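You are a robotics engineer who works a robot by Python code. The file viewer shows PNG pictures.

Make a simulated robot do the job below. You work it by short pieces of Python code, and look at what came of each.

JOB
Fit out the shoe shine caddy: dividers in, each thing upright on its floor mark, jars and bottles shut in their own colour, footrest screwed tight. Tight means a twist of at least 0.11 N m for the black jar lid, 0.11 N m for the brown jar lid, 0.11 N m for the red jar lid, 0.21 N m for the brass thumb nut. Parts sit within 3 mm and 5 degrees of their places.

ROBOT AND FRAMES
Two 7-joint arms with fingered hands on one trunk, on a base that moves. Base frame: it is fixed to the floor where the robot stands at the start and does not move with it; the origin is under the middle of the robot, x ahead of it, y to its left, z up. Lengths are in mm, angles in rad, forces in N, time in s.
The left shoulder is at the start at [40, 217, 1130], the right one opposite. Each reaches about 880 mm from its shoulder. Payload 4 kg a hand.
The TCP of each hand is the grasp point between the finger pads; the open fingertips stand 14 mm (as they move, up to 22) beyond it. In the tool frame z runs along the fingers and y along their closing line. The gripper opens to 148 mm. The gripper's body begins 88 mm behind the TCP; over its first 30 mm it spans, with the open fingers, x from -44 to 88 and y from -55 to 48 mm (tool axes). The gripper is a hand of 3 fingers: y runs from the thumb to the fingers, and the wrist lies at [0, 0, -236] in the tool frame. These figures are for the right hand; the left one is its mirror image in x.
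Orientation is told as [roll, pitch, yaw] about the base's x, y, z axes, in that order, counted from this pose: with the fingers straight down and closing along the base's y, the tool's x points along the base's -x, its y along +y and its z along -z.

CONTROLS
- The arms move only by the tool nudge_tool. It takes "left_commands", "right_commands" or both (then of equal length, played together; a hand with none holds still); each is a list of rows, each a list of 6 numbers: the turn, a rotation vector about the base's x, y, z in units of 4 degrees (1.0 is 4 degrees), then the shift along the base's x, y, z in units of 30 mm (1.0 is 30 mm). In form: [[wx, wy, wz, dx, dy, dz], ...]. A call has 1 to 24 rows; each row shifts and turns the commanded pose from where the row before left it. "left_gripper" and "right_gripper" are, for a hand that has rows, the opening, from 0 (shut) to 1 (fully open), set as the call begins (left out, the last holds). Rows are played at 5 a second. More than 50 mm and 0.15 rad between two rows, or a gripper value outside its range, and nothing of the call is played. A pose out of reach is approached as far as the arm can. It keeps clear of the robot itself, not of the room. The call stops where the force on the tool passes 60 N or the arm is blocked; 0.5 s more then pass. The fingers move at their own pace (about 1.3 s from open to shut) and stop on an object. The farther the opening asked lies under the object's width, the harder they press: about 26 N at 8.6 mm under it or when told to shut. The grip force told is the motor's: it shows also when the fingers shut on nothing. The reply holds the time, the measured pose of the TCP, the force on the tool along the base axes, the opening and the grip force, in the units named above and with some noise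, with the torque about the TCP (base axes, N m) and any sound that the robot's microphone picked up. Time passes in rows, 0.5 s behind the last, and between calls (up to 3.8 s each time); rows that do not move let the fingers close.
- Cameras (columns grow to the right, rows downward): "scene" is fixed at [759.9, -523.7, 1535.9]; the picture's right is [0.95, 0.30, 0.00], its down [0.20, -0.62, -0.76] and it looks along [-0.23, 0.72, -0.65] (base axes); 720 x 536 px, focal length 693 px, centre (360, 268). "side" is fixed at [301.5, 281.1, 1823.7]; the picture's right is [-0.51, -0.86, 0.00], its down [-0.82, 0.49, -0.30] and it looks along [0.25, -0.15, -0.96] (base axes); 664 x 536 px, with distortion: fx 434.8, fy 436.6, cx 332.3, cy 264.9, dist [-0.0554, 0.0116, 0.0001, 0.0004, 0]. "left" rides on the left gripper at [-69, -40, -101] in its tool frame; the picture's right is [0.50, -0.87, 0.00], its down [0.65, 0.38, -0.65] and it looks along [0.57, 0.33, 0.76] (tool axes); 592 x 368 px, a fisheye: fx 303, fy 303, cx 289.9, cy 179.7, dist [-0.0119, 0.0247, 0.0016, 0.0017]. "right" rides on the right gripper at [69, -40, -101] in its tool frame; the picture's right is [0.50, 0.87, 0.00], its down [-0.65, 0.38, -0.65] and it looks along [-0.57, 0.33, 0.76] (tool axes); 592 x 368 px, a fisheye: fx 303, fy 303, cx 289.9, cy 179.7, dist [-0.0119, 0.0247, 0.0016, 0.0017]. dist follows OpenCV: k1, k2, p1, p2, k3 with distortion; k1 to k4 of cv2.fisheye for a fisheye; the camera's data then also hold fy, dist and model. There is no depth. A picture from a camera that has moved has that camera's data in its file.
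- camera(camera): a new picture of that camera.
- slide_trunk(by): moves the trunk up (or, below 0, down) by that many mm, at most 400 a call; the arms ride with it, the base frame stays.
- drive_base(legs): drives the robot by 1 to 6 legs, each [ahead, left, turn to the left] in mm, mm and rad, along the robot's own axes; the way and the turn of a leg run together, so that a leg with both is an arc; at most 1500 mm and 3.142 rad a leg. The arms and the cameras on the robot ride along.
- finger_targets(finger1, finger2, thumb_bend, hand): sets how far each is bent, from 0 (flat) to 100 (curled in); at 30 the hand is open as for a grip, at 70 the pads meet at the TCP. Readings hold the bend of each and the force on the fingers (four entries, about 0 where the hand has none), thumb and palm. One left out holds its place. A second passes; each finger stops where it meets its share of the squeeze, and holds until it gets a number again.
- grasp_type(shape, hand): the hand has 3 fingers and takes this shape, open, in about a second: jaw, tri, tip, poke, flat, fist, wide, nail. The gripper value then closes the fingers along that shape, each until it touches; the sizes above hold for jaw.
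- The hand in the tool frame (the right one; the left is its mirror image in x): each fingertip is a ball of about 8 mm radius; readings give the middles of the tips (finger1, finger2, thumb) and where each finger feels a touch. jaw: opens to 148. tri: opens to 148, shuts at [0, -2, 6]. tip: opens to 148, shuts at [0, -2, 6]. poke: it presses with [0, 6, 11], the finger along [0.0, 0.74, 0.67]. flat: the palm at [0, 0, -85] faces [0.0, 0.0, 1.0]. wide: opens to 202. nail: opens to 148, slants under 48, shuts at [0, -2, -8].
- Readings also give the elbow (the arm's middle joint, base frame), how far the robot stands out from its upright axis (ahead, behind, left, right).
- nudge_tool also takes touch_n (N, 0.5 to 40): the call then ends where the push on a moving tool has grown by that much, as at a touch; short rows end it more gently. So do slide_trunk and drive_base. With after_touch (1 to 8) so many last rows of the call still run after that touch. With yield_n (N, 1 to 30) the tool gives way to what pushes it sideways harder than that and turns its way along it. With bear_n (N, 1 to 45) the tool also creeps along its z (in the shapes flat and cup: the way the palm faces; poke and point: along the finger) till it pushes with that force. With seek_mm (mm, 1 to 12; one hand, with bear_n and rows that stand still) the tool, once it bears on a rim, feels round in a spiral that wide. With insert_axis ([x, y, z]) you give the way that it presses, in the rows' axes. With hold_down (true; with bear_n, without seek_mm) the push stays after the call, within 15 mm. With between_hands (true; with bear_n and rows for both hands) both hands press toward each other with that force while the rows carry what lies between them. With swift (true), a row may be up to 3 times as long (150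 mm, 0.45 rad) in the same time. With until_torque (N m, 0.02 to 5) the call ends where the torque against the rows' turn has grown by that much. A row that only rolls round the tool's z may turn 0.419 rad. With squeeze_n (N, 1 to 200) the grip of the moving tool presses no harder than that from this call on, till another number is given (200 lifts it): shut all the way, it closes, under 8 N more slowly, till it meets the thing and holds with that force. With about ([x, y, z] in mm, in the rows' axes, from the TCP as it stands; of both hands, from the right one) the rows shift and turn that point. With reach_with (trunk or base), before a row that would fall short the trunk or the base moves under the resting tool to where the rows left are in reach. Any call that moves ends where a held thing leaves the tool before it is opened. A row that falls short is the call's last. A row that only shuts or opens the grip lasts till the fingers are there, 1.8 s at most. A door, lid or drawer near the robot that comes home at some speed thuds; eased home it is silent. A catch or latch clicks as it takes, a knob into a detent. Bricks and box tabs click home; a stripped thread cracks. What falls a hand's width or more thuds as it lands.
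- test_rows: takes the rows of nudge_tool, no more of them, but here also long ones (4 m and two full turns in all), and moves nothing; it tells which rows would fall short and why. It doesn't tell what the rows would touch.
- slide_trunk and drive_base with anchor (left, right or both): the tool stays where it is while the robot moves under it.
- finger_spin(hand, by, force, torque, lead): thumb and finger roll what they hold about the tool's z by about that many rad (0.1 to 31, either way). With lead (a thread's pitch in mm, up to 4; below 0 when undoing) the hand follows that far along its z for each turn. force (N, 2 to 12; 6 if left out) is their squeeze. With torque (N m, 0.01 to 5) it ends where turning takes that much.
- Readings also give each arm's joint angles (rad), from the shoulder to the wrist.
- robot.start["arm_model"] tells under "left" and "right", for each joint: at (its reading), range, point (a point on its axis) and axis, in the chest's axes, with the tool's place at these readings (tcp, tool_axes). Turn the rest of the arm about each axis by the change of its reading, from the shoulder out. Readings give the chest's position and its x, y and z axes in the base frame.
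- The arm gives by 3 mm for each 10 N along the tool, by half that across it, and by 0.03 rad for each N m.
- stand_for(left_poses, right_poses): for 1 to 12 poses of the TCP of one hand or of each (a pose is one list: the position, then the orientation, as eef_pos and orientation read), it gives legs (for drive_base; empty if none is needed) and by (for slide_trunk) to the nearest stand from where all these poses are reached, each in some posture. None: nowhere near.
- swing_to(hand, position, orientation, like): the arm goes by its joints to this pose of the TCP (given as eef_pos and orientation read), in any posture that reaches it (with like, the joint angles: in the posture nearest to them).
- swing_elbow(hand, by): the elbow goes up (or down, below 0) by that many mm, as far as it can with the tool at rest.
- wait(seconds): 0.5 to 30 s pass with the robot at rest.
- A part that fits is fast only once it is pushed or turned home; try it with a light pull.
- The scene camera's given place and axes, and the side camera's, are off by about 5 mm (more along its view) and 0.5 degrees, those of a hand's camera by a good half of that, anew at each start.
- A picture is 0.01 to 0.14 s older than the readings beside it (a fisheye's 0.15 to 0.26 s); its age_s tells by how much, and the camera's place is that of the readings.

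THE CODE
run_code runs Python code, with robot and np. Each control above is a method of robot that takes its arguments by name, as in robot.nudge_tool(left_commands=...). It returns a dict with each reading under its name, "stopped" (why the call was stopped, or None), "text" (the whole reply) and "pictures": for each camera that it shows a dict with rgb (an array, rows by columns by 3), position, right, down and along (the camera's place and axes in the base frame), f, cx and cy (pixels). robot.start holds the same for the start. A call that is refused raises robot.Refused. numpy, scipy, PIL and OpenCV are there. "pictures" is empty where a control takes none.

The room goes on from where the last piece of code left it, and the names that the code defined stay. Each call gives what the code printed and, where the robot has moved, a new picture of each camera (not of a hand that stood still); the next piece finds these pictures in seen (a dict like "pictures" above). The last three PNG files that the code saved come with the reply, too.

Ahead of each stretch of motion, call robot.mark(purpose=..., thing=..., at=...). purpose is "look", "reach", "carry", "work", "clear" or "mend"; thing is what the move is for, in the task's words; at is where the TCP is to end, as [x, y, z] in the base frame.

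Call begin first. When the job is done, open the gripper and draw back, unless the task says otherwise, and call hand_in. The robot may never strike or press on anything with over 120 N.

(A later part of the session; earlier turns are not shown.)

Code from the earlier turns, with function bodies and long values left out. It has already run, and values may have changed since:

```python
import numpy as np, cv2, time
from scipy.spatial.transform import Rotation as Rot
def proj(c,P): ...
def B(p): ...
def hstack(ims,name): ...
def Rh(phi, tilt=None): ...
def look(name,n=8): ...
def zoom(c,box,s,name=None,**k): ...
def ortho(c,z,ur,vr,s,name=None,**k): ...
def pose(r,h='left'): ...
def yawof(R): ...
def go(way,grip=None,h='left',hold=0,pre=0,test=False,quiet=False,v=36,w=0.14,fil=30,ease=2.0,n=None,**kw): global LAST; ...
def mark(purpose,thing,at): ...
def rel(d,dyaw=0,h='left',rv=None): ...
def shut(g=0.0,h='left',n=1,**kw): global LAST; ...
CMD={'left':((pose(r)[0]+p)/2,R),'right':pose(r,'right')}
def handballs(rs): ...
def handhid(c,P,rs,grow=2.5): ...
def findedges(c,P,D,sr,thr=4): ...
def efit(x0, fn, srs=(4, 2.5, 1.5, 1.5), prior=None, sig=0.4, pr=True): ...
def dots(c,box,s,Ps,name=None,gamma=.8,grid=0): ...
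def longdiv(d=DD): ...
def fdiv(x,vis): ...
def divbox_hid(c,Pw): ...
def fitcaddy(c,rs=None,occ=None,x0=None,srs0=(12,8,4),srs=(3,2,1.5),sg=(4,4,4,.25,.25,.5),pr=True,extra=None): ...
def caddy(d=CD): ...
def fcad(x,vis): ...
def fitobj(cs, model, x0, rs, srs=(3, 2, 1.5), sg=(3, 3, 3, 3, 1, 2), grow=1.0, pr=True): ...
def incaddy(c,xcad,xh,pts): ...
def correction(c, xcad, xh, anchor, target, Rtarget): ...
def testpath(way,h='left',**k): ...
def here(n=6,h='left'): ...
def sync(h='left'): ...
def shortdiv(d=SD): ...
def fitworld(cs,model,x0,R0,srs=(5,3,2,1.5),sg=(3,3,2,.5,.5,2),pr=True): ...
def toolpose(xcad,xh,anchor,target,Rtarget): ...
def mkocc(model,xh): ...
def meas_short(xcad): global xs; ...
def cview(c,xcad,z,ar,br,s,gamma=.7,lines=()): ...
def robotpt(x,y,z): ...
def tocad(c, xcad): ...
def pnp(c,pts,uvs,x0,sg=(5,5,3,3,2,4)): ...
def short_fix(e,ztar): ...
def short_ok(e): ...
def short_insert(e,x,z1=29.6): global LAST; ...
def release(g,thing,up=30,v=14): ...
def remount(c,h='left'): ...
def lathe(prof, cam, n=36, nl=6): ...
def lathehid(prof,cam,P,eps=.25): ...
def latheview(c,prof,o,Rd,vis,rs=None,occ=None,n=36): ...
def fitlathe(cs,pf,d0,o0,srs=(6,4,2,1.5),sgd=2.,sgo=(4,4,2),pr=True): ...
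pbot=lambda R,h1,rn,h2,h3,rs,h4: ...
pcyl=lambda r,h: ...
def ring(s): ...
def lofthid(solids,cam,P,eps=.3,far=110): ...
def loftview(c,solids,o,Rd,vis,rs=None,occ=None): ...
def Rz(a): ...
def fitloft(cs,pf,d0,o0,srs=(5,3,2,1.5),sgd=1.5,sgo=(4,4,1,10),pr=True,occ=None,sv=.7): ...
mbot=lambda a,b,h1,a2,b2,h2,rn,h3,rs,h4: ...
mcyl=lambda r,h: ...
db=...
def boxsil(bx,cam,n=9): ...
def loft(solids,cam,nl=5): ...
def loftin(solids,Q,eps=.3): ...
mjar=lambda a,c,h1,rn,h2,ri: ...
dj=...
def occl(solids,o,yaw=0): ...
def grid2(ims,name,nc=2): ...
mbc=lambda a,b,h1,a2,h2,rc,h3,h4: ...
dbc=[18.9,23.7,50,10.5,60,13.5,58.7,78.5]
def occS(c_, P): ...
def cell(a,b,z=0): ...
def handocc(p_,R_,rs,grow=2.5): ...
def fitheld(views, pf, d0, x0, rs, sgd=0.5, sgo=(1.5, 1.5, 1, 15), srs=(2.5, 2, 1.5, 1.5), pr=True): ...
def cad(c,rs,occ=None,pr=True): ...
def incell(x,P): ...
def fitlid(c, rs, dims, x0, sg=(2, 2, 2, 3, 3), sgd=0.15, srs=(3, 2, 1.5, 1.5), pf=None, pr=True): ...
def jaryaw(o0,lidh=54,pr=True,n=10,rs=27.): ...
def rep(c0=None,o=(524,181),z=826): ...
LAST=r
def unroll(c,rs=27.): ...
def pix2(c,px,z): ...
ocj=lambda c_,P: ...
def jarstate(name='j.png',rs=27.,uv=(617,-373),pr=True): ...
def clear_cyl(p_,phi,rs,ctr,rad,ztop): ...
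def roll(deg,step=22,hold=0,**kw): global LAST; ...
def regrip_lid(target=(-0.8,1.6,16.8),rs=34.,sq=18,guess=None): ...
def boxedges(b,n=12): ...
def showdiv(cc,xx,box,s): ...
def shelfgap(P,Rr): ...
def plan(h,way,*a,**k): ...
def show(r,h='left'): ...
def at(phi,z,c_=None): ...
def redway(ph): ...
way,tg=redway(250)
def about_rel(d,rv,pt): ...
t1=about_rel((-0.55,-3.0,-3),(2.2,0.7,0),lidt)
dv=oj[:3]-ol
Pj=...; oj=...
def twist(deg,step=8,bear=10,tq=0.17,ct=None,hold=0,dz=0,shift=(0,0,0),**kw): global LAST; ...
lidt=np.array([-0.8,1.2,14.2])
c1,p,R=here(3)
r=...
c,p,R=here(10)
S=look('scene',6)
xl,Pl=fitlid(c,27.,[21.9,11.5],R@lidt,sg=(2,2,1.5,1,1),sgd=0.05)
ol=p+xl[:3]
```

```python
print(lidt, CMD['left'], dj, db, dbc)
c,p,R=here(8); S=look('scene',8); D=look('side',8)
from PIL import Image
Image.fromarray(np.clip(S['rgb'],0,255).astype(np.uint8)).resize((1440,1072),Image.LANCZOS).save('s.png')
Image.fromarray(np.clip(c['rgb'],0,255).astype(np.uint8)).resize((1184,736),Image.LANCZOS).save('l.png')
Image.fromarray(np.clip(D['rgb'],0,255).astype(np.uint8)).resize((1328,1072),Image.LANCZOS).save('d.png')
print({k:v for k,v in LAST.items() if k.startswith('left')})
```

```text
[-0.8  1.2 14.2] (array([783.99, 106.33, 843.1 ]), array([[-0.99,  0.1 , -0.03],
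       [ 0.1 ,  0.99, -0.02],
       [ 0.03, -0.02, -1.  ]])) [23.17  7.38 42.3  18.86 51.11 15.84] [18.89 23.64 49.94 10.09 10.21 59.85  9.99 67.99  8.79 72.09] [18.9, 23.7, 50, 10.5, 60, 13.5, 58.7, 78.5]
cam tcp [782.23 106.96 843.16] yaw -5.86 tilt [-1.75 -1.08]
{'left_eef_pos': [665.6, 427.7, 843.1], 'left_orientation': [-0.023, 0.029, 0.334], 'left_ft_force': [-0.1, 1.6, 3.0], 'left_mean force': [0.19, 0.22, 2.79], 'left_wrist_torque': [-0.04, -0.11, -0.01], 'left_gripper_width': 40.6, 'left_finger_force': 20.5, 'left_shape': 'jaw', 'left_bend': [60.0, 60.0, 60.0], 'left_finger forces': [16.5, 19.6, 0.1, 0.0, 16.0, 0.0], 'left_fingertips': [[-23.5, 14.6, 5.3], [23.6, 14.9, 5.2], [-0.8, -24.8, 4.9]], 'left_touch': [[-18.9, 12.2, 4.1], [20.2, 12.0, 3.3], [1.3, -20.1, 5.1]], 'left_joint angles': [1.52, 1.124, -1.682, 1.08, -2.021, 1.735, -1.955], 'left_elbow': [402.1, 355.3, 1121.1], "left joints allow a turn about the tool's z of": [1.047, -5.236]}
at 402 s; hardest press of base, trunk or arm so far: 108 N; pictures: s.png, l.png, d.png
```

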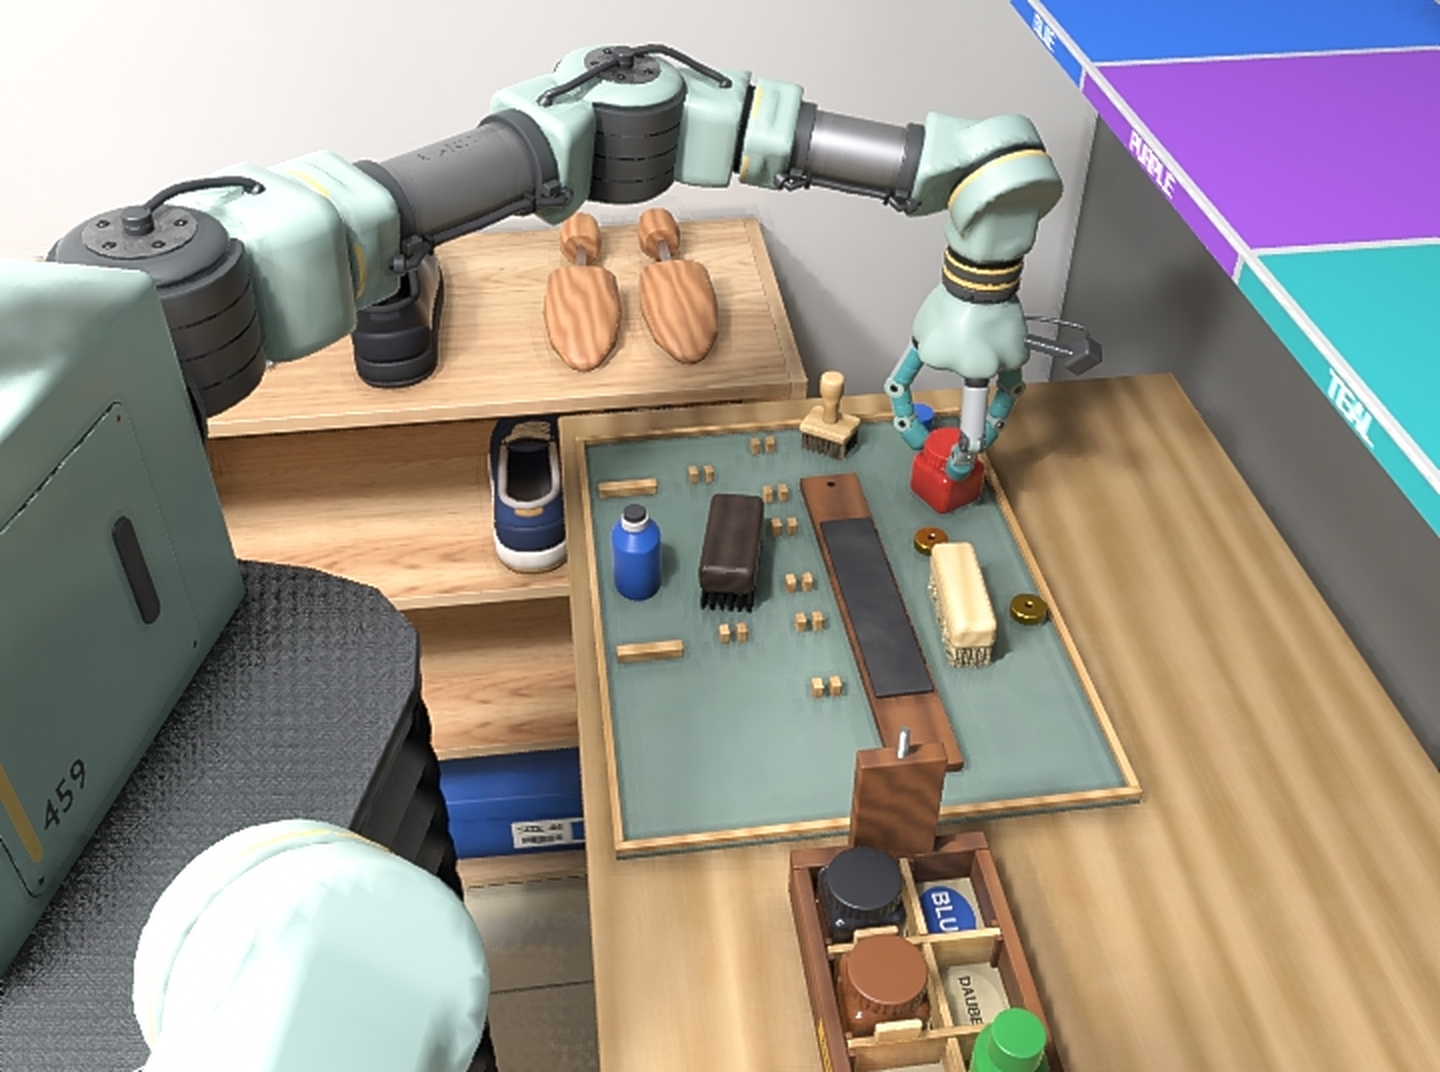

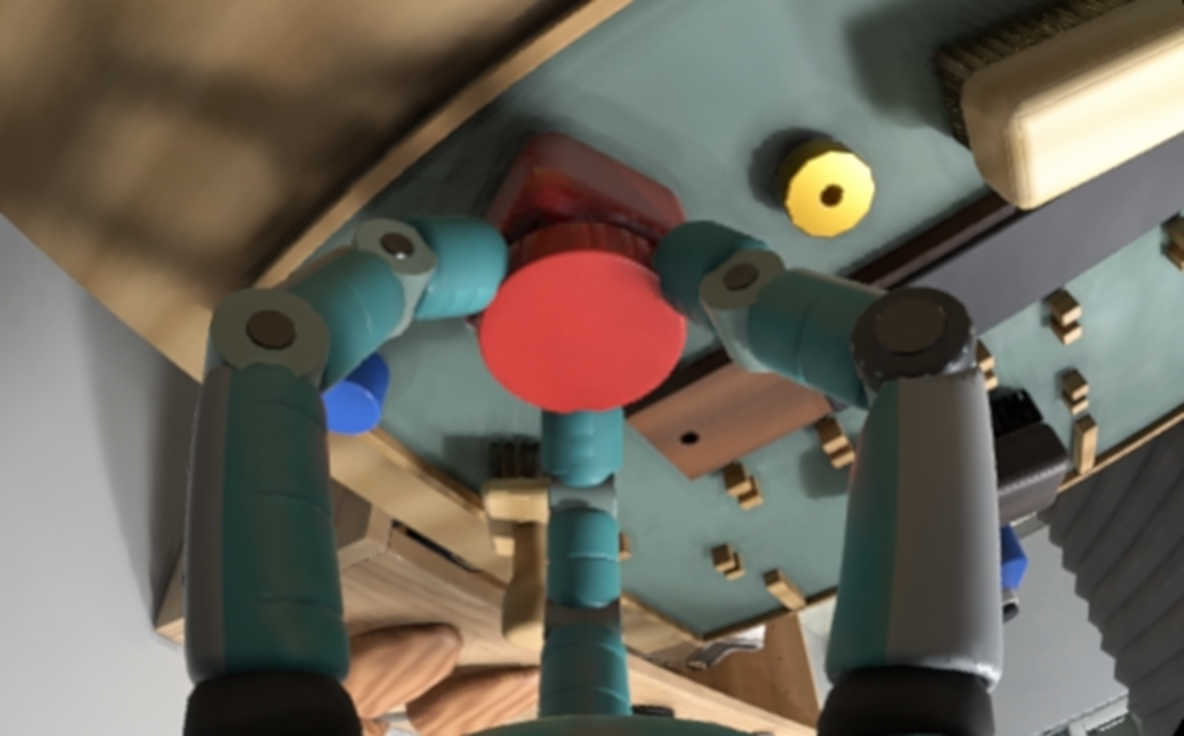

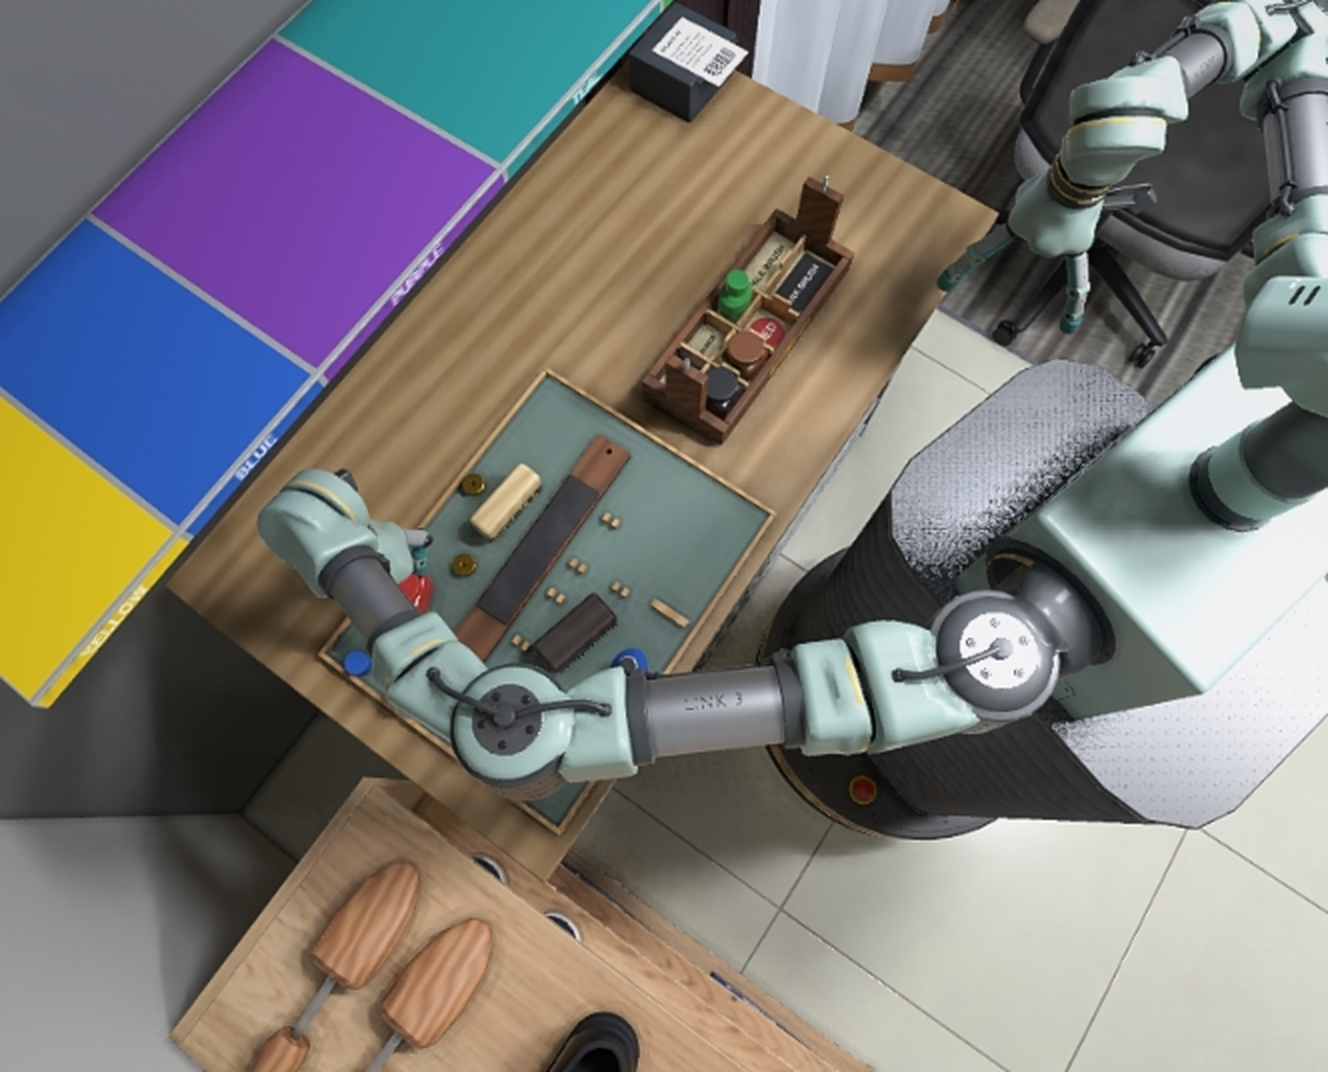

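```python
xl,Pl=fitlid(c,27.,[21.9,11.5],R@np.array([-1,1,12.5]),sg=(2,2,2,1,1),sgd=0.05); ol=p+xl[:3]
print('lid tool',R.T@xl[:3],'lid',ol)
o,d,Ps=fitloft([(c,27.),(S,None)],mjar,dj,[ol[0],ol[1],784.2,27],sgd=0.1,sgo=(2,2,1,8),occ=occl(mcyl(21.9,11.5),ol))
u,v=proj(S,B(np.array([[783,106,815.]])))[0].astype(int)
hstack([dots(c,(220,50,370,220),5,[Pl,Ps[0]],gamma=.6),dots(S,(u-35,v-42,u+35,v+42),10,[Ps[1]],gamma=.7)],'j.png')
```

```text
edges [51] median px 0.14
lid off [  0.77  -0.21 -12.47] tilt rv [0.38 0.05] dims [21.89 11.51] sd [0.23 0.16 0.31 0.39 0.3 ]
lid tool [-1.14  0.15 12.44] lid [783.   106.76 830.69]
edges [21, 52] median px 0.14
at [782.57 107.77 784.54  24.35] dims [23.22  7.38 42.27 18.89 51.11 15.84] sd [0.51 0.63 0.64 0.44 0.08 0.1  0.1  0.1  0.1  0.1 ]
at 402 s; hardest press of base, trunk or arm so far: 108 N; pictures: j.png
```

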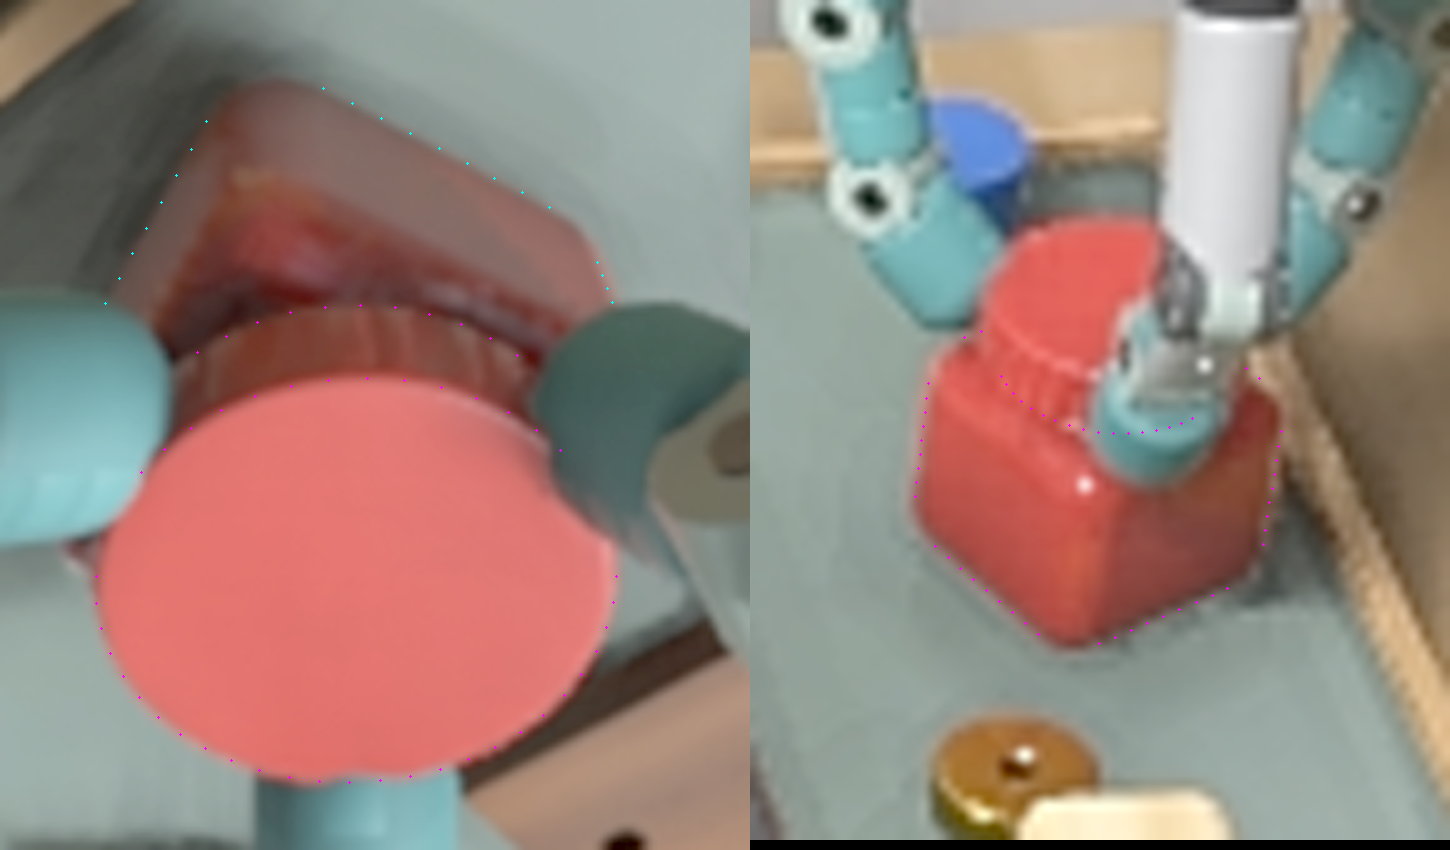

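```python
Rg=Rh(42); pg=ol-Rg@np.array([-1.3,0.7,16.0]); print(pg)
mark('reach','red jar lid',pg)
go([rel([0,0,0.8])],grip=0.35,n=1,hold=2,quiet=True)
go([(CMD['left'][0]+[0,0,3.0],None),(pg+[0,0,0.3],Rg)],hold=5,fil=0,ease=1)
c,p,R=here(8)
xl,Pl=fitlid(c,34.,[21.9,11.5],ol-p,sg=(2,2,2,1,1),sgd=0.05); ol2=p+xl[:3]
print('lid tool',R.T@xl[:3],'lid',ol2)
dots(c,(200,40,390,230),5,[Pl],'j.png',gamma=.6)
```

```text
[782.5  105.37 846.69]
t 406.5 uvz [782.2  106.28 845.6 ] yaw 41.92 tilt [-0.25 -0.07] F [0.08 0.18 0.4 ] M [-0.01  0.03  0.03] open 51.2 grip 0.0 STOP: None
   ff [0.1, 0.0, 0.0, 0.0, 0.1, 0.1] tips [[-28.7, 16.7, 6.0], [28.9, 16.4, 4.6], [-0.2, -34.2, 5.7]] q [1.478, 1.148, -1.599, 1.147, -2.096, 1.747, -1.08] elbow [ 506.  160. 1118.]
    ["left joints allow a turn about the tool's z of: [1.92, -4.363]"]
cam tcp [781.6  105.81 845.99] yaw 41.87 tilt [-0.21 -0.  ]
edges [63] median px 0.23
lid off [  1.48   2.89 -16.22] tilt rv [ 0.17 -0.31] dims [21.88 11.53] sd [0.34 0.11 0.4  0.37 0.35]
lid tool [-3.08  1.12 16.21] lid [783.09 108.7  829.77]
at 407 s; hardest press of base, trunk or arm so far: 108 N; pictures: scene, left, side, j.png
```

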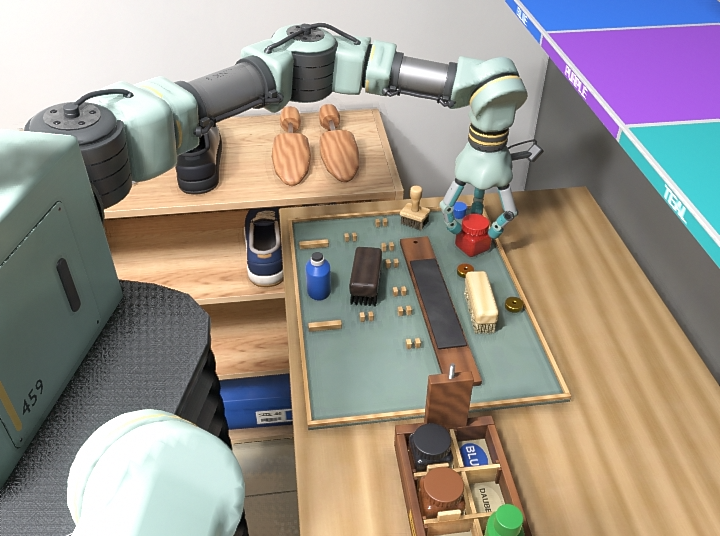

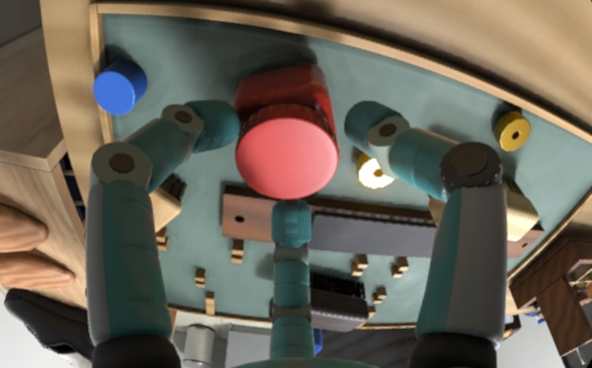

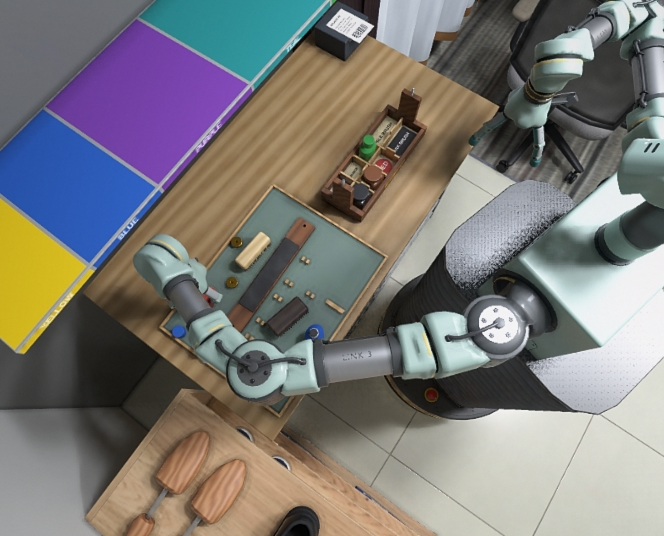

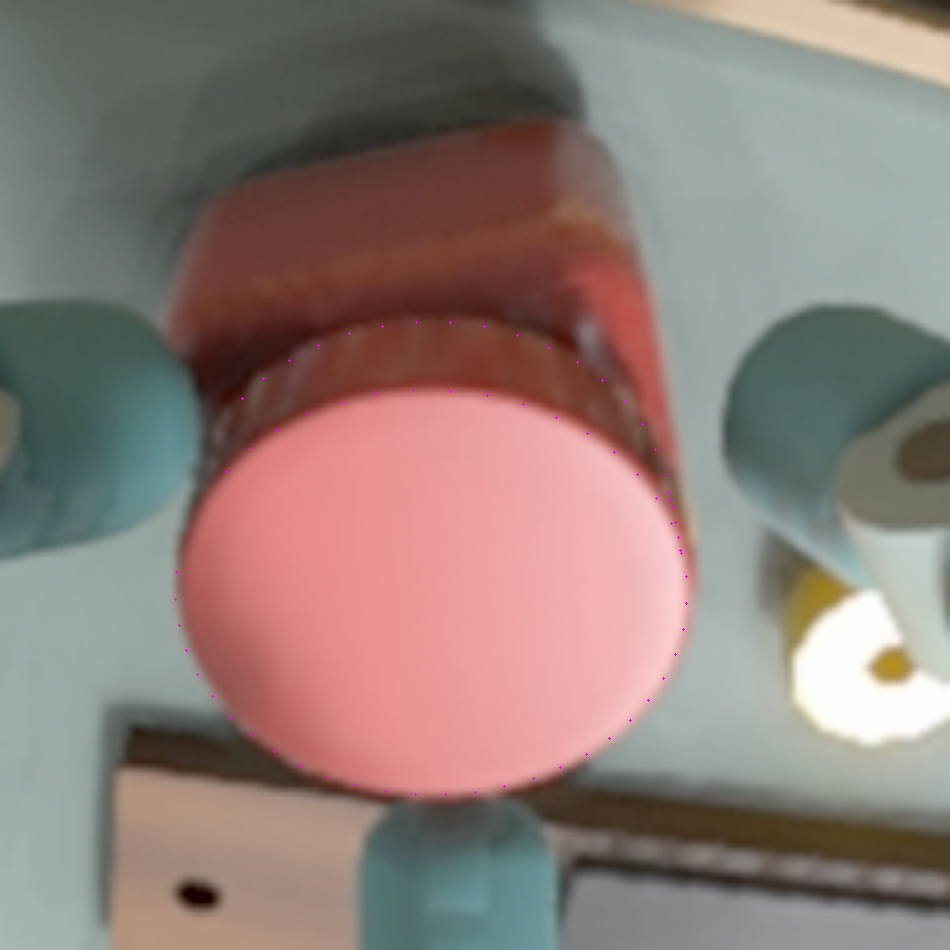

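```python
cR1=c
d_=R@(R.T@xl[:3]-np.array([-1.3,0.7,16.1])); print(d_)
go([rel(d_)],n=1,hold=1,quiet=True)
shut(0,n=4,squeeze_n=20)
c,p,R=here(8); S=look('scene',8)
xl,Pl=fitlid(c,27.,[21.9,11.5],R@np.array([-1,1,15.]),sg=(2,2,2,1,1),sgd=0.05); ol=p+xl[:3]; lidt=R.T@xl[:3]
print('lid tool',lidt,'lid',ol)
o,d,Ps=fitloft([(c,27.),(S,None)],mjar,dj,[ol[0],ol[1],784.2,24],sgd=0.1,sgo=(2,2,1,8),occ=occl(mcyl(21.9,11.5),ol))
u,v=proj(S,B(np.array([[783,106,815.]])))[0].astype(int)
hstack([dots(c,(220,50,370,220),5,[Pl,Ps[0]],gamma=.6),dots(S,(u-35,v-42,u+35,v+42),10,[Ps[1]],gamma=.7)],'j.png')
```

```text
[ 1.04  1.5  -0.12]
t 408.6 uvz [784.8 106.4 845.6] yaw 41.75 tilt [-0.21 -0.11] F [ 0.14 -0.18  0.2 ] M [-0.02  0.02  0.02] open 39.2 grip 13.4 STOP: None
   ff [13.0, 12.3, 0.0, 0.0, 12.4, 0.1] tips [[-25.2, 14.7, 6.0], [22.6, 12.6, 4.9], [-0.1, -25.6, 6.1]] q [1.478, 1.148, -1.599, 1.138, -2.096, 1.747, -1.087] elbow [ 510.  154. 1118.]
    ["left joints allow a turn about the tool's z of: [1.92, -4.363]", 'left_touch: [[-21.0, 12.0, 4.6], [19.0, 10.9, 4.9], [-1.1, -21.9, 5.1]]']
cam tcp [782.1  107.28 844.57] yaw 41.81 tilt [-0.25 -0.07]
edges [52] median px 0.30
lid off [  2.34   2.55 -13.67] tilt rv [ 0.36 -0.93] dims [21.89 11.53] sd [0.35 0.13 0.43 0.47 0.36]
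lid tool [-3.5   0.31 13.66] lid [784.43 109.83 830.9 ]
edges [19, 54] median px 0.21
at [783.06 109.22 783.98  25.84] dims [23.22  7.37 42.28 18.88 51.11 15.84] sd [0.52 0.6  0.62 0.7  0.08 0.1  0.1  0.1  0.1  0.1 ]
at 409 s; hardest press of base, trunk or arm so far: 108 N; pictures: scene, left, side, j.png
```

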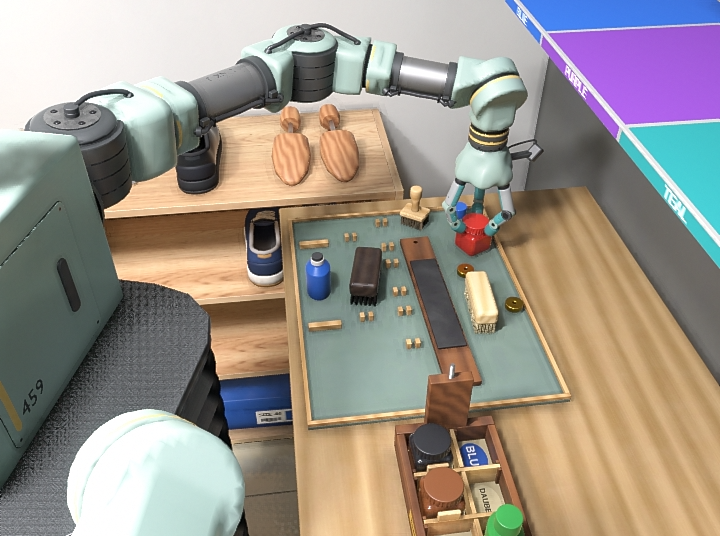

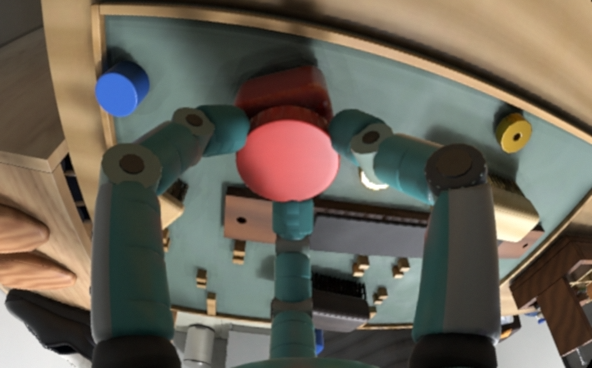

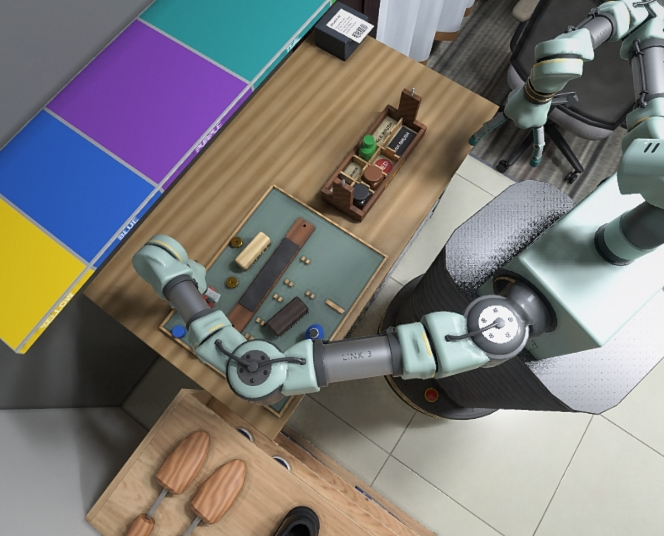

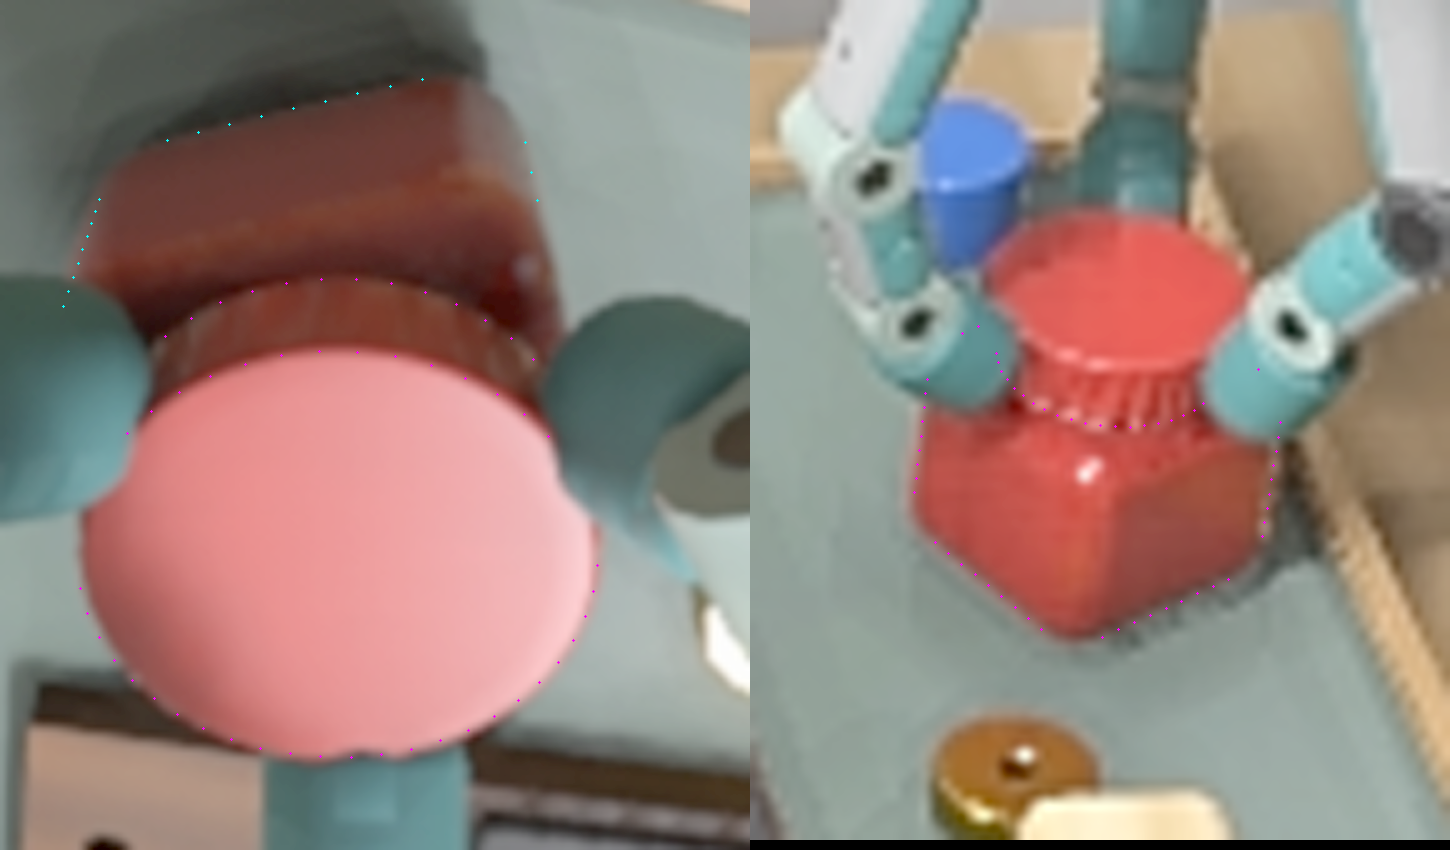

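```python
CMD['left']=((p+pose(LAST)[0])/2,R)
jy=25.5; phc=yawof(R)+180-0.33-jy; print(phc)
Rc=Rh(phc); tgt=cell(-24.5,-70,0); ph=tgt-Rc@lidt; ph[2]=908
p0=CMD['left'][0]
way=[([p0[0]-1,p0[1],861],Rh(42)),([718,85,895],Rh(55)),([630,-60,950],Rh(110)),([556,-270,950],Rh(165)),([565,-420,935],Rh(phc)),([ph[0],ph[1],925],Rc),(ph,Rc)]
rows,(Pp,Rr)=plan('left',way,fil=20); print(len(rows),shelfgap(Pp,Rr).min()); print(Pp.round())
testpath(way)
```

```text
195.9773837316881
26 83.23546856427632
[[ 783.  107.  845.]
 [ 782.  106.  856.]
 [ 764.  101.  871.]
 [ 735.   91.  886.]
 [ 712.   75.  899.]
 [ 699.   54.  907.]
 [ 687.   34.  914.]
 [ 674.   13.  922.]
 [ 662.   -7.  930.]
 [ 650.  -28.  938.]
 [ 637.  -48.  946.]
 [ 625.  -73.  950.]
 [ 615. -103.  950.]
 [ 604. -132.  950.]
 [ 594. -162.  950.]
 [ 584. -192.  950.]
 [ 573. -222.  950.]
 [ 563. -251.  950.]
 [ 557. -284.  949.]
 [ 559. -318.  945.]
 [ 561. -353.  942.]
 [ 563. -388.  938.]
 [ 569. -422.  935.]
 [ 587. -451.  931.]
 [ 607. -480.  927.]
 [ 619. -497.  919.]
 [ 620. -498.  908.]]
8 every row is in reach
at 409 s; hardest press of base, trunk or arm so far: 108 N; pictures: scene, side
```

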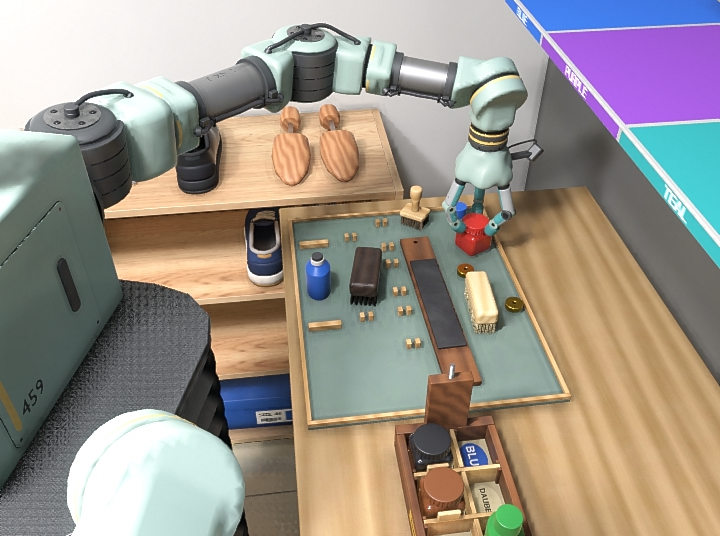

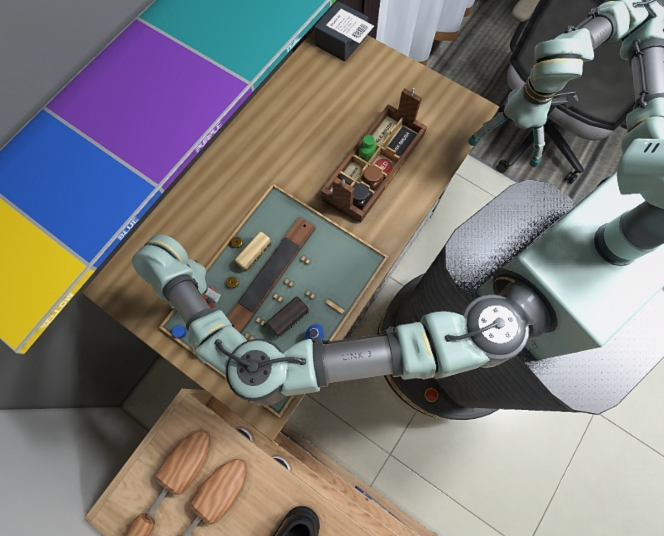

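```python
rows,(Pp,Rr)=plan('left',way,fil=20,v=42,w=0.145); print(len(rows),shelfgap(Pp,Rr).min()); print(Pp[:5].round())
mark('carry','red jar',ph)
go(way,fil=20,v=42,w=0.145,hold=5)
c,p,R,x,ol=jarstate(uv=(617,-500))
lidt=R.T@(ol-p)
S=look('scene',8); D=look('side',8)
o,d,Ps=fitloft([(c,27.),(D,None)],mjar,dj,[ol[0],ol[1],ol[2]-46.5,0],sgd=0.1,sgo=(2,2,1,8),occ=occl(mcyl(21.9,11.5),ol))
print(incell(x,o))
dots(c,(200,40,390,230),5,[Ps[0]],'k.png',gamma=.6)
```

```text
24 83.48974376232377
[[783. 107. 845.]
 [780. 106. 858.]
 [759.  99. 873.]
 [724.  86. 892.]
 [707.  66. 902.]]
t 415.7 uvz [ 622.41 -498.33  909.2 ] yaw -164.00 tilt [-0.17 -0.05] F [ 0.8   0.29 -0.8 ] M [0.04 0.01 0.  ] open 39.5 grip 19.4 STOP: None
   ff [19.5, 17.4, 0.0, 0.0, 17.0, 0.0] tips [[-24.8, 14.5, 5.0], [22.0, 14.1, 4.7], [-0.1, -24.6, 5.7]] q [1.456, 0.026, -1.326, 1.316, -2.531, 2.211, 2.627] elbow [ 586. -223. 1100.]
    ["left joints allow a turn about the tool's z of: [5.76, -0.524]", 'left_touch: [[-20.8, 11.6, 5.1], [18.0, 12.3, 3.5], [-0.8, -20.3, 3.8]]']
cam tcp [ 622.29 -499.21  909.16] yaw -164.06 tilt [-0.16  0.05]
edges [278] median px 0.18
caddy [ 641.48 -430.54  792.63    0.17   -0.05   -0.38] sd [0.07 0.05 0.11 0.05 0.08 0.03]
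lid tool [-2.86  0.9  13.69] tilt [ 0.62 -0.91] lid in caddy [-21.18 -70.14 103.08]
edges [17, 61] median px 0.24
at [ 621.02 -500.24  848.43   -0.46] dims [23.24  7.37 42.29 18.9  51.1  15.84] sd [0.55 0.59 0.76 0.59 0.09 0.1  0.1  0.1  0.1  0.1 ]
[-19.95 -69.66  56.02]
at 416 s; hardest press of base, trunk or arm so far: 108 N; pictures: scene, left, side, j.png, k.png
```

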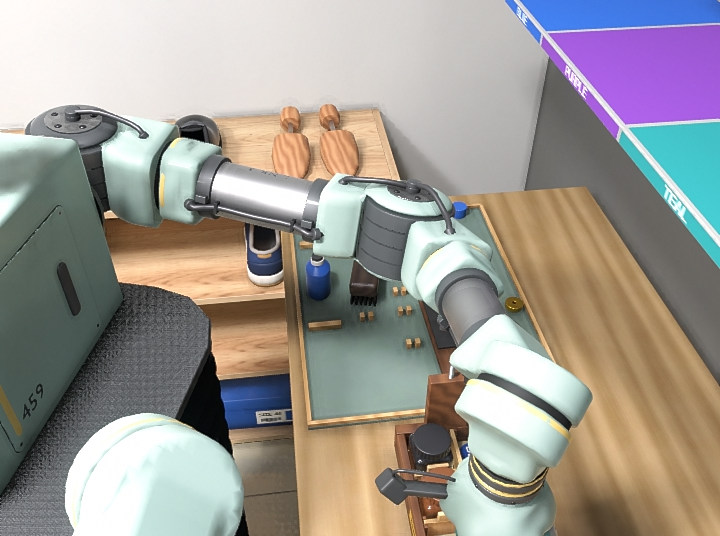

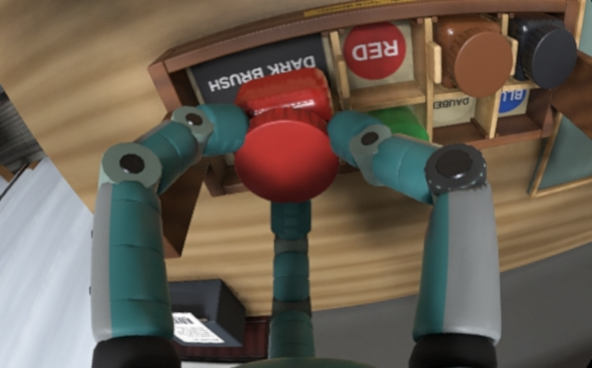

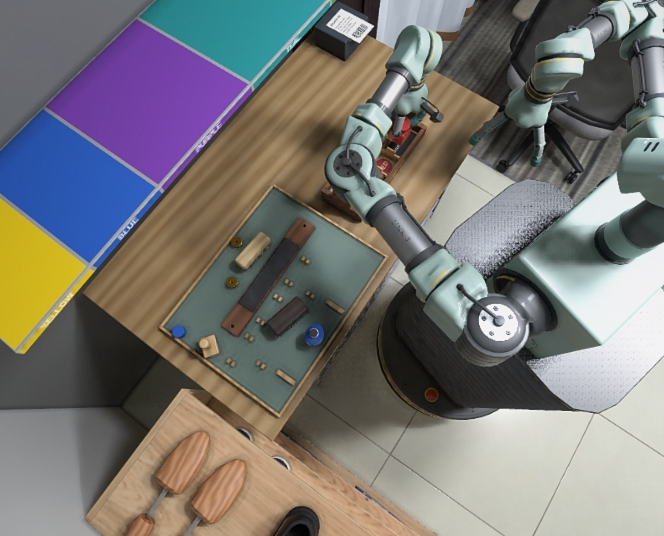

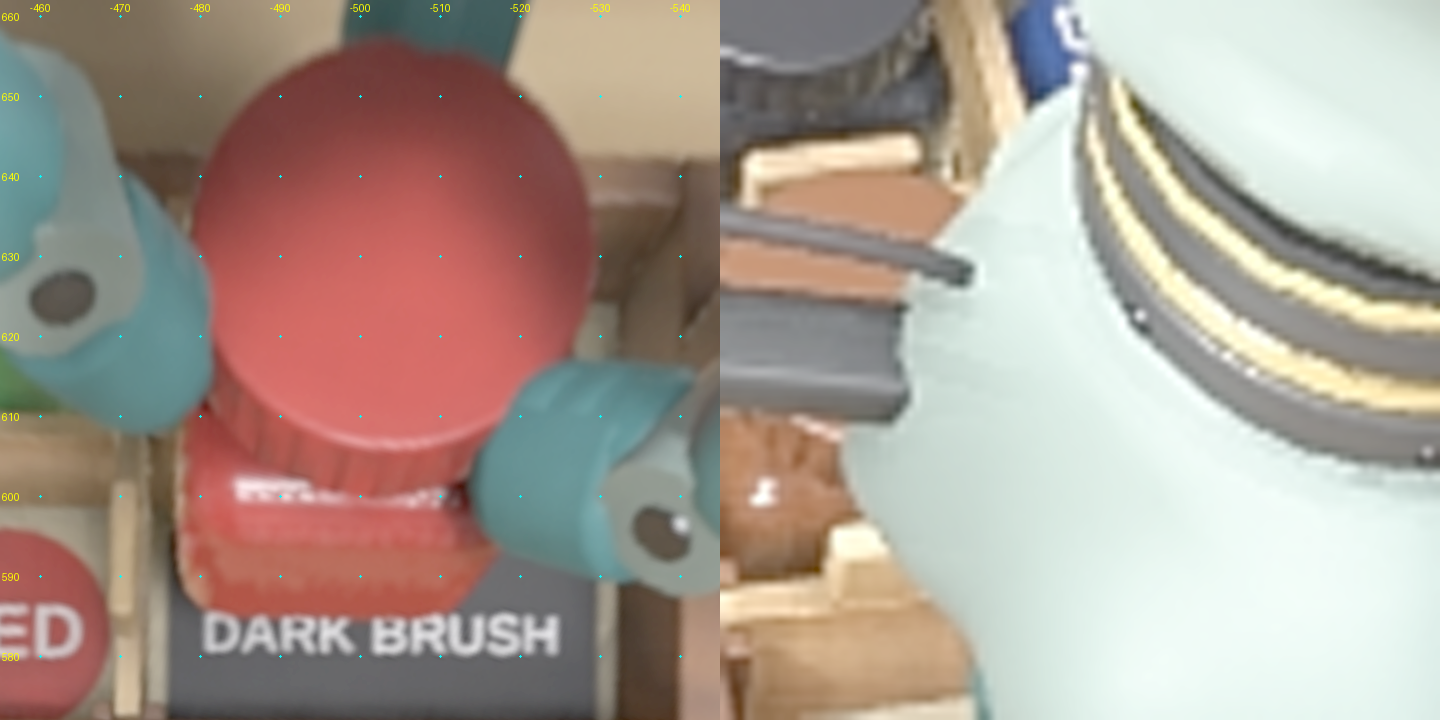

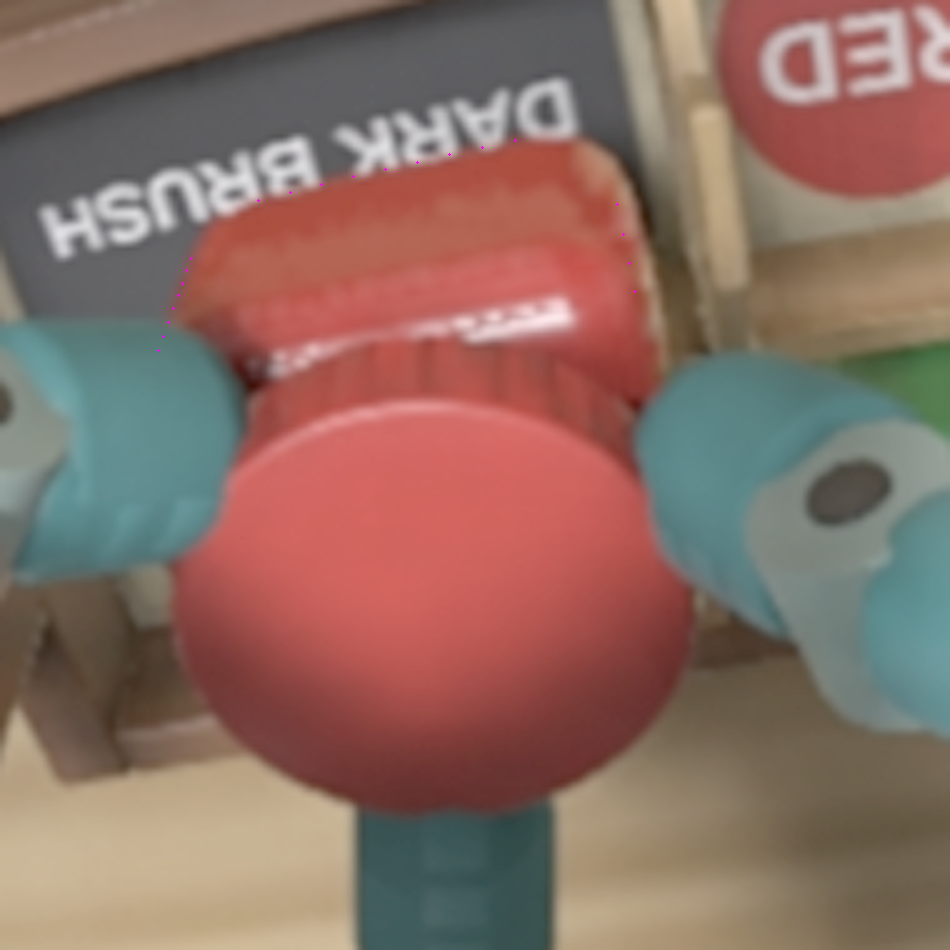

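```python
CMD['left']=((p+pose(LAST)[0])/2,R); p0=CMD['left'][0]
pt=p0+[-3.7,0,-49.5]
mark('work','red jar lid',pt)
go([(p0+[-3.7,0,-7],None),(pt,None)],v=8,fil=2,ease=1,touch_n=3,hold=2)
c,p,R,x,ol=jarstate(uv=(617,-500))
lidt=R.T@(ol-p)
```

```text
t 418.8 uvz [ 616.62 -497.51  860.3 ] yaw -164.00 tilt [-0.17 -0.05] F [-0.62 -0.15 -1.1 ] M [0.01 0.   0.01] open 39.5 grip 19.6 STOP: None
   ff [19.9, 17.0, 0.0, 0.1, 17.2, 0.1] tips [[-25.1, 15.2, 4.6], [23.3, 12.6, 5.5], [-0.1, -24.6, 5.7]] q [1.361, 0.031, -1.346, 1.335, -2.571, 2.142, 2.669] elbow [ 583. -217. 1061.]
    ["left joints allow a turn about the tool's z of: [5.934, -0.524]", 'left_touch: [[-21.7, 12.4, 4.1], [18.9, 12.0, 4.3], [-1.2, -20.3, 3.9]]']
cam tcp [ 617.63 -498.    860.58] yaw -164.07 tilt [-0.17 -0.05]
edges [251] median px 0.23
caddy [ 641.69 -430.53  792.86    0.1    -0.02   -0.36] sd [0.09 0.06 0.11 0.04 0.07 0.03]
lid tool [-2.54  0.85 13.61] tilt [ 0.03 -0.38] lid in caddy [-25.86 -69.06  54.25]
at 419 s; hardest press of base, trunk or arm so far: 108 N; pictures: scene, left, side, j.png
```

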